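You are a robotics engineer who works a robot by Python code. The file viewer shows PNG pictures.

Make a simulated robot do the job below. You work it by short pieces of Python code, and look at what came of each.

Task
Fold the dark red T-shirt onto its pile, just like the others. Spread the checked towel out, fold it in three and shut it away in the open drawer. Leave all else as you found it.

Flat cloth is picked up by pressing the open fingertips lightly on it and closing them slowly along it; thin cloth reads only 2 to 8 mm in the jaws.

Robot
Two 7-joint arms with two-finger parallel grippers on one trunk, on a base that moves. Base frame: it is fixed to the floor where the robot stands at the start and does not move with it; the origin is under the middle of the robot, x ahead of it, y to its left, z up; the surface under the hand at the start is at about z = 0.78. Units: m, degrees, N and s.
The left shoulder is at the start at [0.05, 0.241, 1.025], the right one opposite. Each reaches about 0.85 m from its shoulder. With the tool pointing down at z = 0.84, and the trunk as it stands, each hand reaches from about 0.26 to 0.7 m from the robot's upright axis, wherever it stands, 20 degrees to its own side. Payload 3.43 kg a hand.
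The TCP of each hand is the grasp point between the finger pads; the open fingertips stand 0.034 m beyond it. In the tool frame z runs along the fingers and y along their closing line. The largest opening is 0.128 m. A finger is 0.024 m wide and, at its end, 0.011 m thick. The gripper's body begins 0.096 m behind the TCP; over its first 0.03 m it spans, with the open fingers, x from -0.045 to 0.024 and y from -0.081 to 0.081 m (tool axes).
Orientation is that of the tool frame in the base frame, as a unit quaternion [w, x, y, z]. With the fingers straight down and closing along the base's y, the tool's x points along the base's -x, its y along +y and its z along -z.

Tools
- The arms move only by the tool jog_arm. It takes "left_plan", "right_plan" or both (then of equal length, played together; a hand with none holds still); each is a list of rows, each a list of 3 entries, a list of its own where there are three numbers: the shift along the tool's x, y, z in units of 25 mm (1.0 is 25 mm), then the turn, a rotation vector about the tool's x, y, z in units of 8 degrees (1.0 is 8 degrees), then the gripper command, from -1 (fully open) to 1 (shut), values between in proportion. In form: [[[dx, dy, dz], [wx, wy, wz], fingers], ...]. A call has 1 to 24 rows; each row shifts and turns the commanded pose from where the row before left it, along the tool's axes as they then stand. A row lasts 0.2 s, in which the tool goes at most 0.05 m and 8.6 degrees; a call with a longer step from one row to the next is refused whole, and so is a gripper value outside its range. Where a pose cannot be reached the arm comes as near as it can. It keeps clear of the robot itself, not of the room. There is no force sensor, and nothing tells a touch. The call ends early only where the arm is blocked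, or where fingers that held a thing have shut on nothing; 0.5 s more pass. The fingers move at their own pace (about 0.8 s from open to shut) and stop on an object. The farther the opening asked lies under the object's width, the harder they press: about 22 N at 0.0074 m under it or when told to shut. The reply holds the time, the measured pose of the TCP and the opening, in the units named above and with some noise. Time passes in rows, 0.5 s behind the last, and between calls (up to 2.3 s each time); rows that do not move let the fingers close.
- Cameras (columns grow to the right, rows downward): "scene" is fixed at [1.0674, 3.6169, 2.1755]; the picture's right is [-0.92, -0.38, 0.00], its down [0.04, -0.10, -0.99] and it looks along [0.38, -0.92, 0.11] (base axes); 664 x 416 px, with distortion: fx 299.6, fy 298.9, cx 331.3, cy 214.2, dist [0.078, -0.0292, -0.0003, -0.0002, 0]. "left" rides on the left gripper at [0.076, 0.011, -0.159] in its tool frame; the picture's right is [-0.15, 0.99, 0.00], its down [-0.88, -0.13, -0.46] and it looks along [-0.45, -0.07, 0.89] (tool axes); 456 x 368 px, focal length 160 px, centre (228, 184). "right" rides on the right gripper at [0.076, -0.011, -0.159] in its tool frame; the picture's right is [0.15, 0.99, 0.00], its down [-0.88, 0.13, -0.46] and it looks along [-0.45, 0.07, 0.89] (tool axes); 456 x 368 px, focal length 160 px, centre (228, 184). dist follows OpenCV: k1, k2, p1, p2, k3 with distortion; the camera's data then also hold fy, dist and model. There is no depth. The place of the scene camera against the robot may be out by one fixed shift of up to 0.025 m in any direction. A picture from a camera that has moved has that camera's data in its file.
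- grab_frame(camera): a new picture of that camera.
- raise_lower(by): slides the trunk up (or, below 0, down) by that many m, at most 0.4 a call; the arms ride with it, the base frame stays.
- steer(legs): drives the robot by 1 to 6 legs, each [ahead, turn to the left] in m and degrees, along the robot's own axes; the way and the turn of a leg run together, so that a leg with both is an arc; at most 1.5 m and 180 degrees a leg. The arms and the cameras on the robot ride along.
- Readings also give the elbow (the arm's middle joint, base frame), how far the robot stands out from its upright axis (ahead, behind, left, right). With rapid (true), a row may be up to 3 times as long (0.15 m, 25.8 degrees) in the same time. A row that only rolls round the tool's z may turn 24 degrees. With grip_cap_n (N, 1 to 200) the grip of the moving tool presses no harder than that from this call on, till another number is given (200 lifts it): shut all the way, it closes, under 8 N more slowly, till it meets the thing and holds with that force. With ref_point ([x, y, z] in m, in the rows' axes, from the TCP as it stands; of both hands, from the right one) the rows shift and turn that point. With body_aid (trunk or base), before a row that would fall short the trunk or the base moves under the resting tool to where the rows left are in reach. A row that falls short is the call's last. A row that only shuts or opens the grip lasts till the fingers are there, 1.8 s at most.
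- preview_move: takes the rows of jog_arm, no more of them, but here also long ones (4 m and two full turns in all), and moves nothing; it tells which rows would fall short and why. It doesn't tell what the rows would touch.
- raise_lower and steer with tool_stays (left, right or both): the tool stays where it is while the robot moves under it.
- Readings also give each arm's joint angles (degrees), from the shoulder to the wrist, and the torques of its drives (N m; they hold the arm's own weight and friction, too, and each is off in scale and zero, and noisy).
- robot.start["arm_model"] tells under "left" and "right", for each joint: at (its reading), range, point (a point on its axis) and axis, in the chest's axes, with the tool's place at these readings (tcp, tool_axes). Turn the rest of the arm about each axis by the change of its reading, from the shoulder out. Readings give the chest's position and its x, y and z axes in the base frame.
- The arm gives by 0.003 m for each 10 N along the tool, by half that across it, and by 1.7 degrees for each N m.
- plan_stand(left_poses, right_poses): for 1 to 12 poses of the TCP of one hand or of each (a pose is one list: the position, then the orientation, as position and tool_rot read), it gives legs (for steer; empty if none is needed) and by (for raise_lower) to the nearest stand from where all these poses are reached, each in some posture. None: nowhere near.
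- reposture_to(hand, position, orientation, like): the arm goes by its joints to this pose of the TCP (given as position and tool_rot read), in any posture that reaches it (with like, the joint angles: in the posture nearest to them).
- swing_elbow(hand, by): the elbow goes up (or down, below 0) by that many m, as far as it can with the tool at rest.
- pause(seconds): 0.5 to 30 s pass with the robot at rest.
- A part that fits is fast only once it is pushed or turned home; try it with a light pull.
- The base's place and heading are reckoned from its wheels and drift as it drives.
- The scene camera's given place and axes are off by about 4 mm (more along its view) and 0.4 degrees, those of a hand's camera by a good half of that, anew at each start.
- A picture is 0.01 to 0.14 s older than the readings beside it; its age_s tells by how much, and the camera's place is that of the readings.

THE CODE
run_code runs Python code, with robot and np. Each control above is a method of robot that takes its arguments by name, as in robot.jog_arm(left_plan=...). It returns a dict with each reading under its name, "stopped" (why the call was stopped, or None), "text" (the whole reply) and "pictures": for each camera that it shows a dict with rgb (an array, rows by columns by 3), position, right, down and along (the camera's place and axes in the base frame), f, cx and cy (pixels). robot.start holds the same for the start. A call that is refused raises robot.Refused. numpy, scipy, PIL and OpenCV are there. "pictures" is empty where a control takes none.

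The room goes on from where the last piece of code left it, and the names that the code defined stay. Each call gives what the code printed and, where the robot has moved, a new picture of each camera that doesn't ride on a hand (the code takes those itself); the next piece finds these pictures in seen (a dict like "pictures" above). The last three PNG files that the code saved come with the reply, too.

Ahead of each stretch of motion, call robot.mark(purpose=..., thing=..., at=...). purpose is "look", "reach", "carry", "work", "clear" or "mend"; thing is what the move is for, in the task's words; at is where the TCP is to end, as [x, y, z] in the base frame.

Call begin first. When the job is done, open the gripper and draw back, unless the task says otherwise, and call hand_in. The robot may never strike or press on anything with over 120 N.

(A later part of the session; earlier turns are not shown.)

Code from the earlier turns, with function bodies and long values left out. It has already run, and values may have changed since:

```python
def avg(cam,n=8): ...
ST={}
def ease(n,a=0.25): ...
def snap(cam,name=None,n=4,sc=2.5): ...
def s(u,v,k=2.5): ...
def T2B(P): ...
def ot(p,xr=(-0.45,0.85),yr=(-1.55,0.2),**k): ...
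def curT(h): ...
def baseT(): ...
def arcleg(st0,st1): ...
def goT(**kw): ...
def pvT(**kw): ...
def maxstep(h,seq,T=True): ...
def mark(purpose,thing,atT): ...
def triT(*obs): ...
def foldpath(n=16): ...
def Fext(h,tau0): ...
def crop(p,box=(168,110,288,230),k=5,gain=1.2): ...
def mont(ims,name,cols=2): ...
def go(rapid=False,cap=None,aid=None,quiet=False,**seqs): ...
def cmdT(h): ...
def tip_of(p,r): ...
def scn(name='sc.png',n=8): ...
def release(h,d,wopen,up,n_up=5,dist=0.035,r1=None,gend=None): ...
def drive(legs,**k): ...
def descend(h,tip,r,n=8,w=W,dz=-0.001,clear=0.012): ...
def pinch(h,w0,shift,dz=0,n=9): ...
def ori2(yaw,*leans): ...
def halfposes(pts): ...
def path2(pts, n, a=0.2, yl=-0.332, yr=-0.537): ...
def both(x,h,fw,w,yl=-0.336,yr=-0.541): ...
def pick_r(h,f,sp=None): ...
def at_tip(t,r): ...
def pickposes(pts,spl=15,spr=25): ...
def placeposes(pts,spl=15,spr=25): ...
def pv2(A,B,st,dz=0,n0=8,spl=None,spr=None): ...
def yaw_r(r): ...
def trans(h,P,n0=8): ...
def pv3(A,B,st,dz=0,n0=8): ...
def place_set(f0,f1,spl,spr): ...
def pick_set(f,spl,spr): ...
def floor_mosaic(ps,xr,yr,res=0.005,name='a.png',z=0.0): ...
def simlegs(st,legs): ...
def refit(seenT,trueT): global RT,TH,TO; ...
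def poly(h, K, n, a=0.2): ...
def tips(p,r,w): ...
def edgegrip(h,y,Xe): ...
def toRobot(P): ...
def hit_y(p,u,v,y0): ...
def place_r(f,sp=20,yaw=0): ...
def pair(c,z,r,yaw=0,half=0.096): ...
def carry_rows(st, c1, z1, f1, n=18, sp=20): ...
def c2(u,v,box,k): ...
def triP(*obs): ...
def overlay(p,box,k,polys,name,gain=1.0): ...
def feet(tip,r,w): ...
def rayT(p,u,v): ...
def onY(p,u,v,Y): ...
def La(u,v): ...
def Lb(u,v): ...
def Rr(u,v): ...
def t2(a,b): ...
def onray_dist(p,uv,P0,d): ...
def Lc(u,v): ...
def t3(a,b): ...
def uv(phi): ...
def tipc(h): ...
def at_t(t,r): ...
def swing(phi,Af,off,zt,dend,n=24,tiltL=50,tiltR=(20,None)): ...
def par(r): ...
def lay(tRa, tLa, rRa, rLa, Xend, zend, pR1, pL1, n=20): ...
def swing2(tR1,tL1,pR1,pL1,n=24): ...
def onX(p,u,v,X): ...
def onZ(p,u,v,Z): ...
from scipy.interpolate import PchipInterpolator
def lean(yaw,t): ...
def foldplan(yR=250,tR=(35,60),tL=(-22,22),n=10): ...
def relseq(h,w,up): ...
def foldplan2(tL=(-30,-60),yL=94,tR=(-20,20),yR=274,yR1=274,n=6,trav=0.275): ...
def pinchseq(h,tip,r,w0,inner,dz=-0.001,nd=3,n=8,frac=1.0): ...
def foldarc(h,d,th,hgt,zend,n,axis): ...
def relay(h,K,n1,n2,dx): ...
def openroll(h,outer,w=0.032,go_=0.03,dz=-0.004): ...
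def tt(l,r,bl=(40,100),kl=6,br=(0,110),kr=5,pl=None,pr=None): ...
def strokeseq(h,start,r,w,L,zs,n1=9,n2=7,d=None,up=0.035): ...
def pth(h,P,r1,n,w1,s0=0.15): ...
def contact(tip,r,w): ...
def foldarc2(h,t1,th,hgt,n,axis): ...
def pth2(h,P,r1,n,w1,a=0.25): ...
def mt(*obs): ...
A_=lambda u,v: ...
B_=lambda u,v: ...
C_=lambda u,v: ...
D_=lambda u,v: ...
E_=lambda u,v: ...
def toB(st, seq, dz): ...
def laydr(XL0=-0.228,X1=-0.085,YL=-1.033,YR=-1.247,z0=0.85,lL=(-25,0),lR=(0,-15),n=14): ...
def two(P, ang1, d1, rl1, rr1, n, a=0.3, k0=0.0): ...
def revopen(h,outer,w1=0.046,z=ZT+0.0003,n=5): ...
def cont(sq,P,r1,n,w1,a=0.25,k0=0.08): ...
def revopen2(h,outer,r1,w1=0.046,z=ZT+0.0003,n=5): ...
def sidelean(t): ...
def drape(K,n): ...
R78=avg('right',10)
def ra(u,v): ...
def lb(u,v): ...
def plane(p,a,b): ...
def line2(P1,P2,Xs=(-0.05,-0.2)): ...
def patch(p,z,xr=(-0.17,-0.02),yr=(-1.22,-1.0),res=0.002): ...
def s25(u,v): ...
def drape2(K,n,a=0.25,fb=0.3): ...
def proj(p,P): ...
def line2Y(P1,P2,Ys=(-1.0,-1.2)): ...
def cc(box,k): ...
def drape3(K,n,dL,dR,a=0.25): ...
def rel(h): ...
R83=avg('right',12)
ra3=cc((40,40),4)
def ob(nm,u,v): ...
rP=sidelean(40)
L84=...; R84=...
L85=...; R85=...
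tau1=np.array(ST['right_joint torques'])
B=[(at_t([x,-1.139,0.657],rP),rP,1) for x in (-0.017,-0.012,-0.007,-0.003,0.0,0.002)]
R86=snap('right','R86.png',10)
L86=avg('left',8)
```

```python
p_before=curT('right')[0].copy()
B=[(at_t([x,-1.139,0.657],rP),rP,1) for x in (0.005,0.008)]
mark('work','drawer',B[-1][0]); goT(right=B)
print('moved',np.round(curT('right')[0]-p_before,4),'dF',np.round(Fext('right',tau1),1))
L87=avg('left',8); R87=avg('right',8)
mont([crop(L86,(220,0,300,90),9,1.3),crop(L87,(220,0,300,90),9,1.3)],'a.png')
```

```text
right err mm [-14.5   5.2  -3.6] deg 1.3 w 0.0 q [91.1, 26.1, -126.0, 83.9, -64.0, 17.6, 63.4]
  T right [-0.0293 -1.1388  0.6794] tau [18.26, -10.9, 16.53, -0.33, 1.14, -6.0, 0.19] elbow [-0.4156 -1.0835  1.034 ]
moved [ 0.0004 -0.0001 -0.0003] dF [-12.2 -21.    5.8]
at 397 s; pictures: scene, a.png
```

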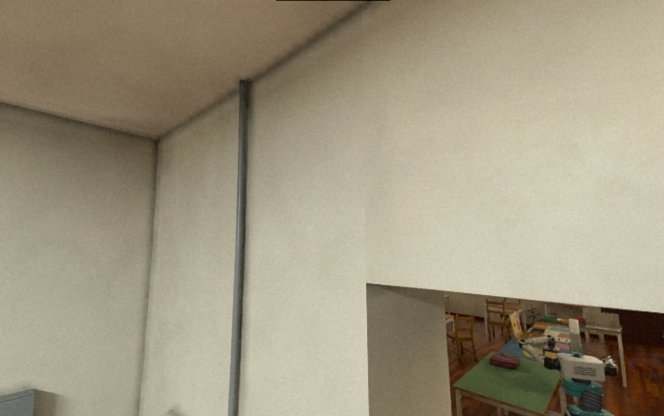

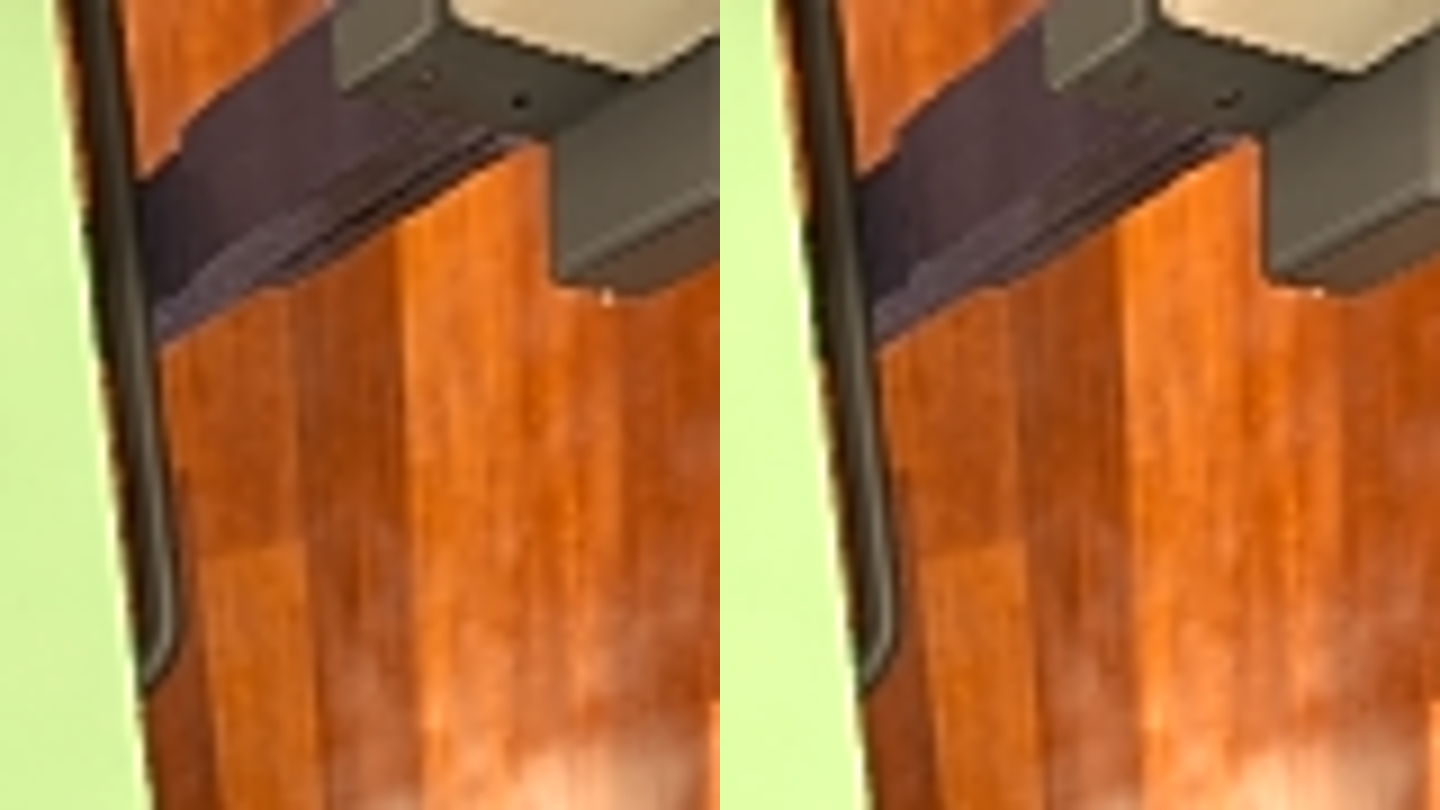

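```python
Pp=np.array([tipc('right'),(-0.05,-1.139,0.662),(-0.14,-1.135,0.72),(-0.21,-1.12,0.85)])
dd=np.r_[0,np.cumsum(np.linalg.norm(np.diff(Pp,axis=0),axis=1))]; f_=PchipInterpolator(dd/dd[-1],Pp)
B=[(at_t(f_(e),rP),rP,float(1-2*np.clip((e-0.3)/0.55,0,1))) for e in ease(13,0.25)]
t=pvT(right=B); print(t)
if 'every' in t and 'short' not in t:
    mark('clear','drawer',B[-1][0]); goT(right=B)
    R88=snap('right','R88.png',10); L88=snap('left','L88.png',8); S88=scn()
    print(ST['left_grip_width'],ST['right_grip_width'])
```

```text
every row is in reach
right err mm [ 1.4 -0.3 -0.3] deg 0.3 w 0.1281 q [117.0, 73.8, -117.6, 117.9, -65.5, 48.8, 59.9]
  T right [-0.2304 -1.1198  0.8757] tau [8.97, -3.62, 5.92, -1.22, 0.41, -0.56, -0.07] elbow [-0.6515 -0.9864  1.079 ]
0.1277 0.1281
at 400 s; pictures: scene, R88.png, L88.png, sc.png
```

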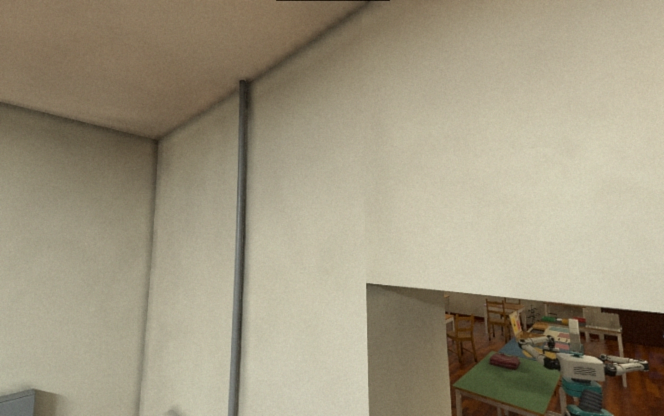

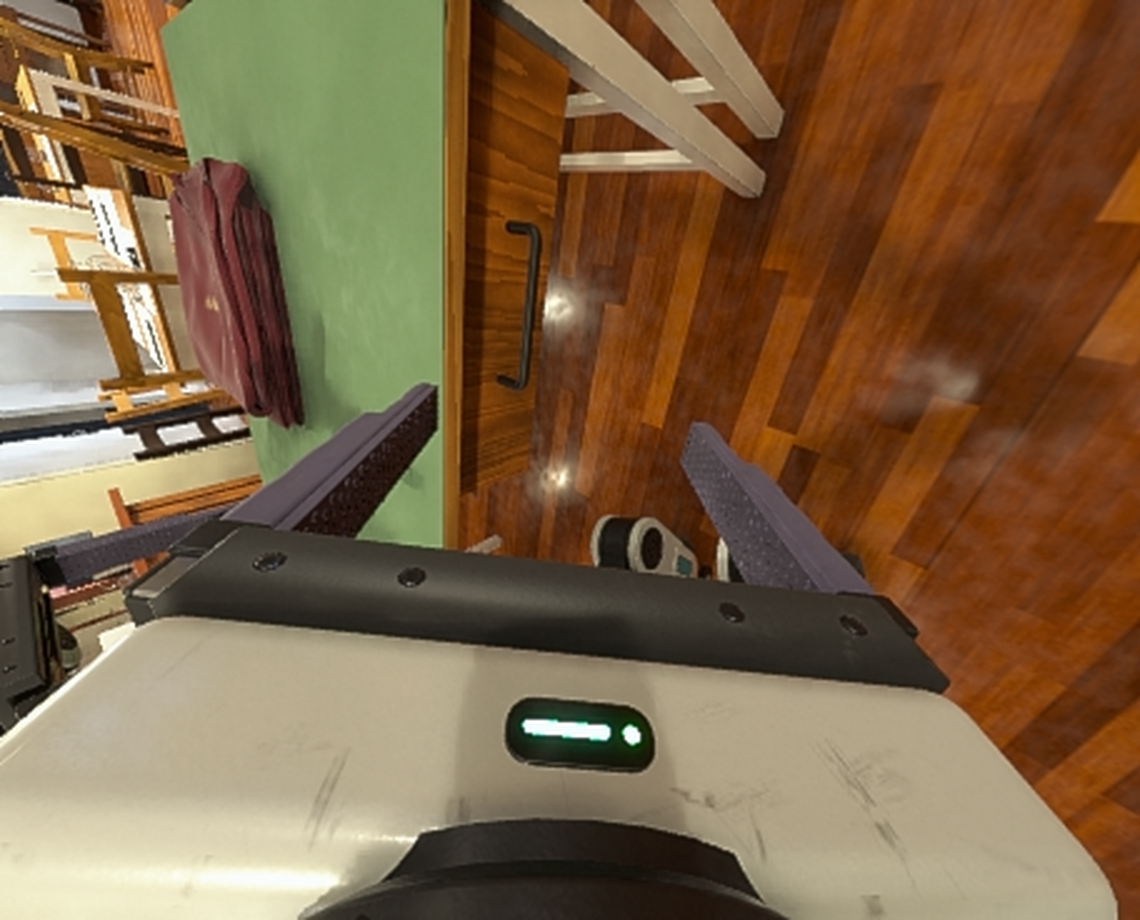

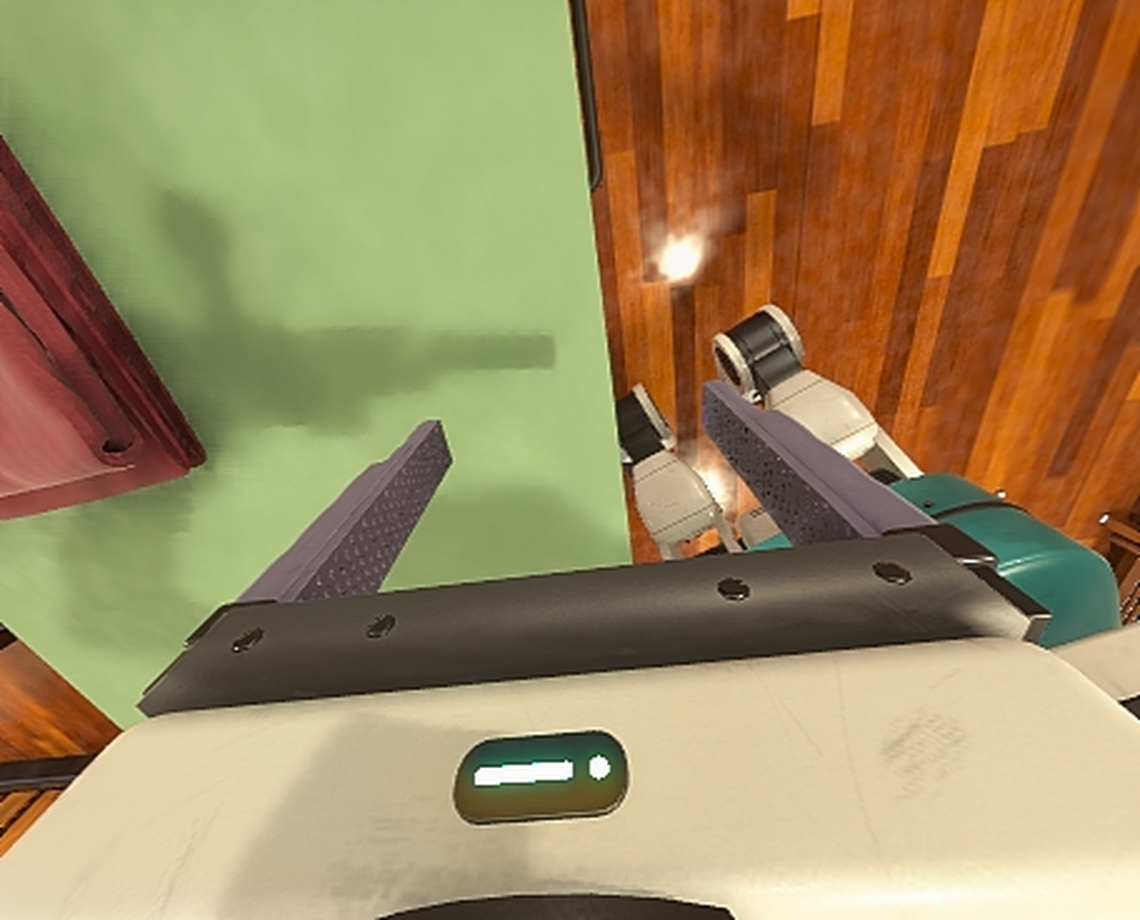

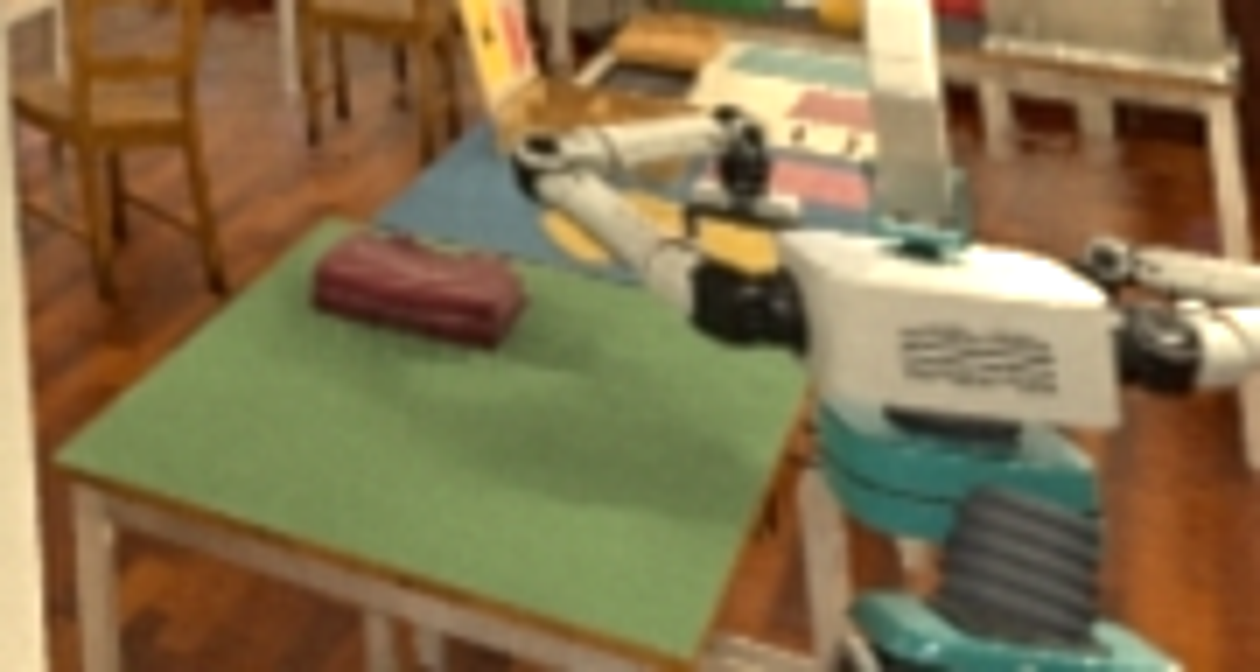

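```python
mont([crop(L87,(220,0,270,90),9,1.3),crop(L88,(220,0,270,90),9,1.3),crop(R88,(50,50,140,180),6,1.6)],'a.png',3)
print('handle foot',np.round(onZ(R88,*s(508,227),0.6846),4))
```

```text
handle foot [ 0.034  -1.2152  0.6846]
at 400 s; pictures: a.png
```

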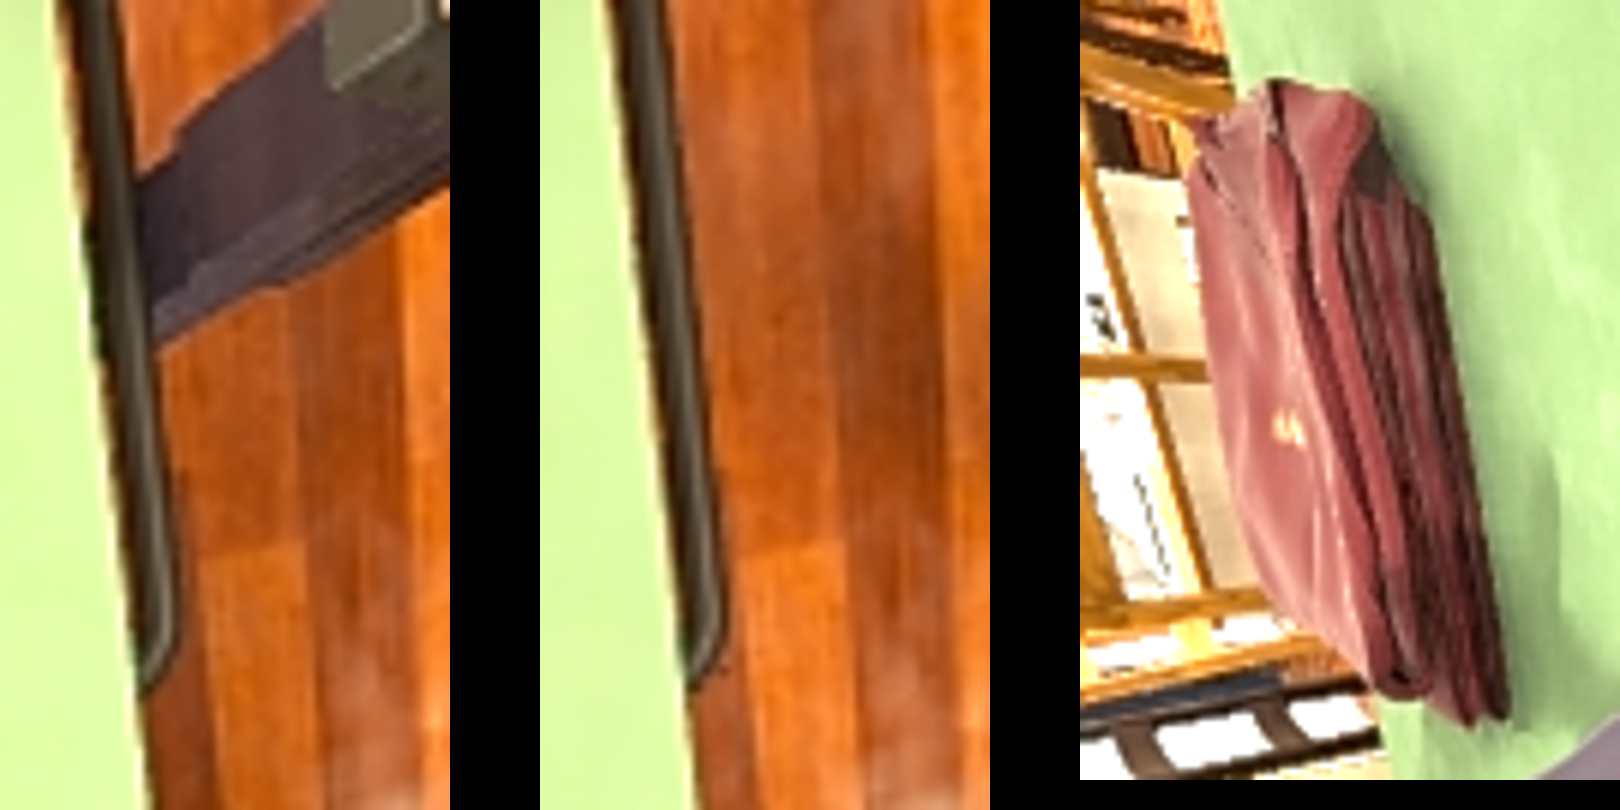

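```python
mont([crop(R78,(0,95,95,215),8,1.5),crop(R88,(55,55,135,175),8,1.5)],'a.png')
ot(R78,(0.3,0.75),(-1.35,-0.8),z=0.83,res=0.0007,grid=0.05,name='b.png',gain=1.5)
```

```text
at 400 s; pictures: a.png, b.png
```

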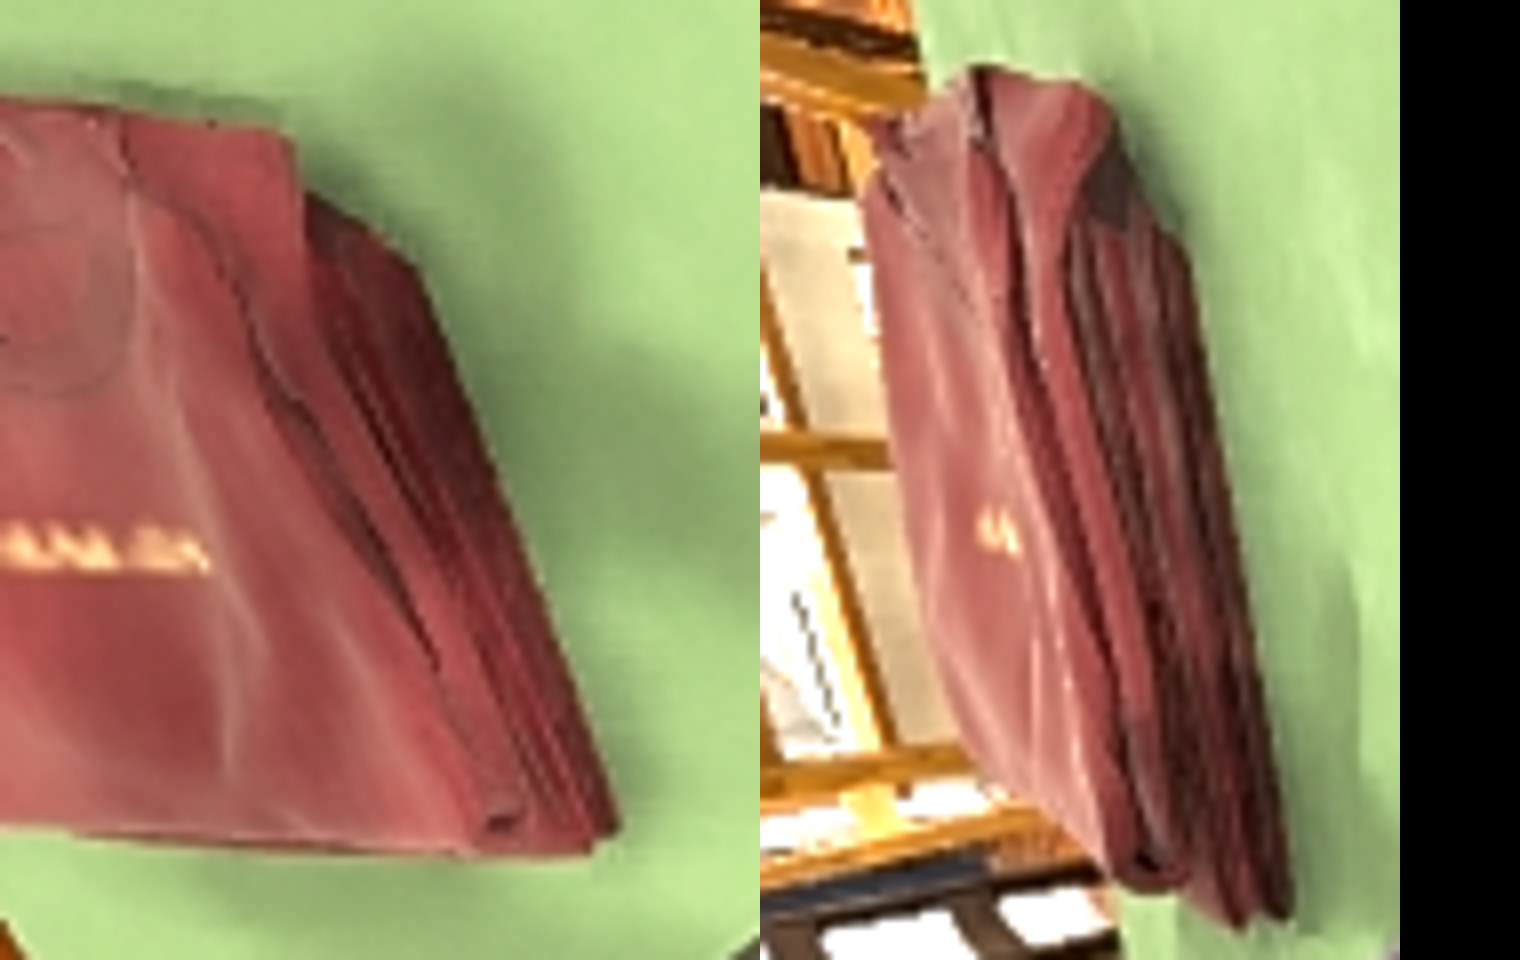

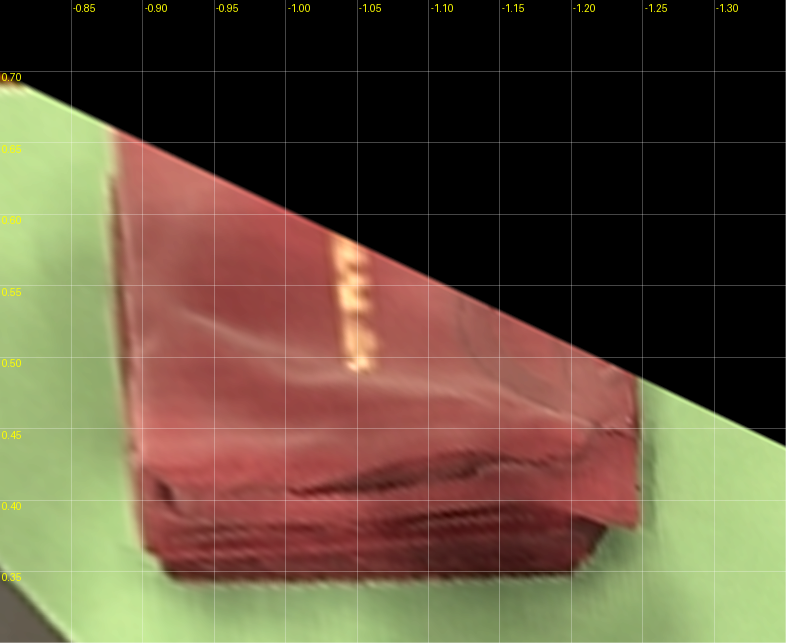

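Request:
hand_in()

```text
Handed in.
```

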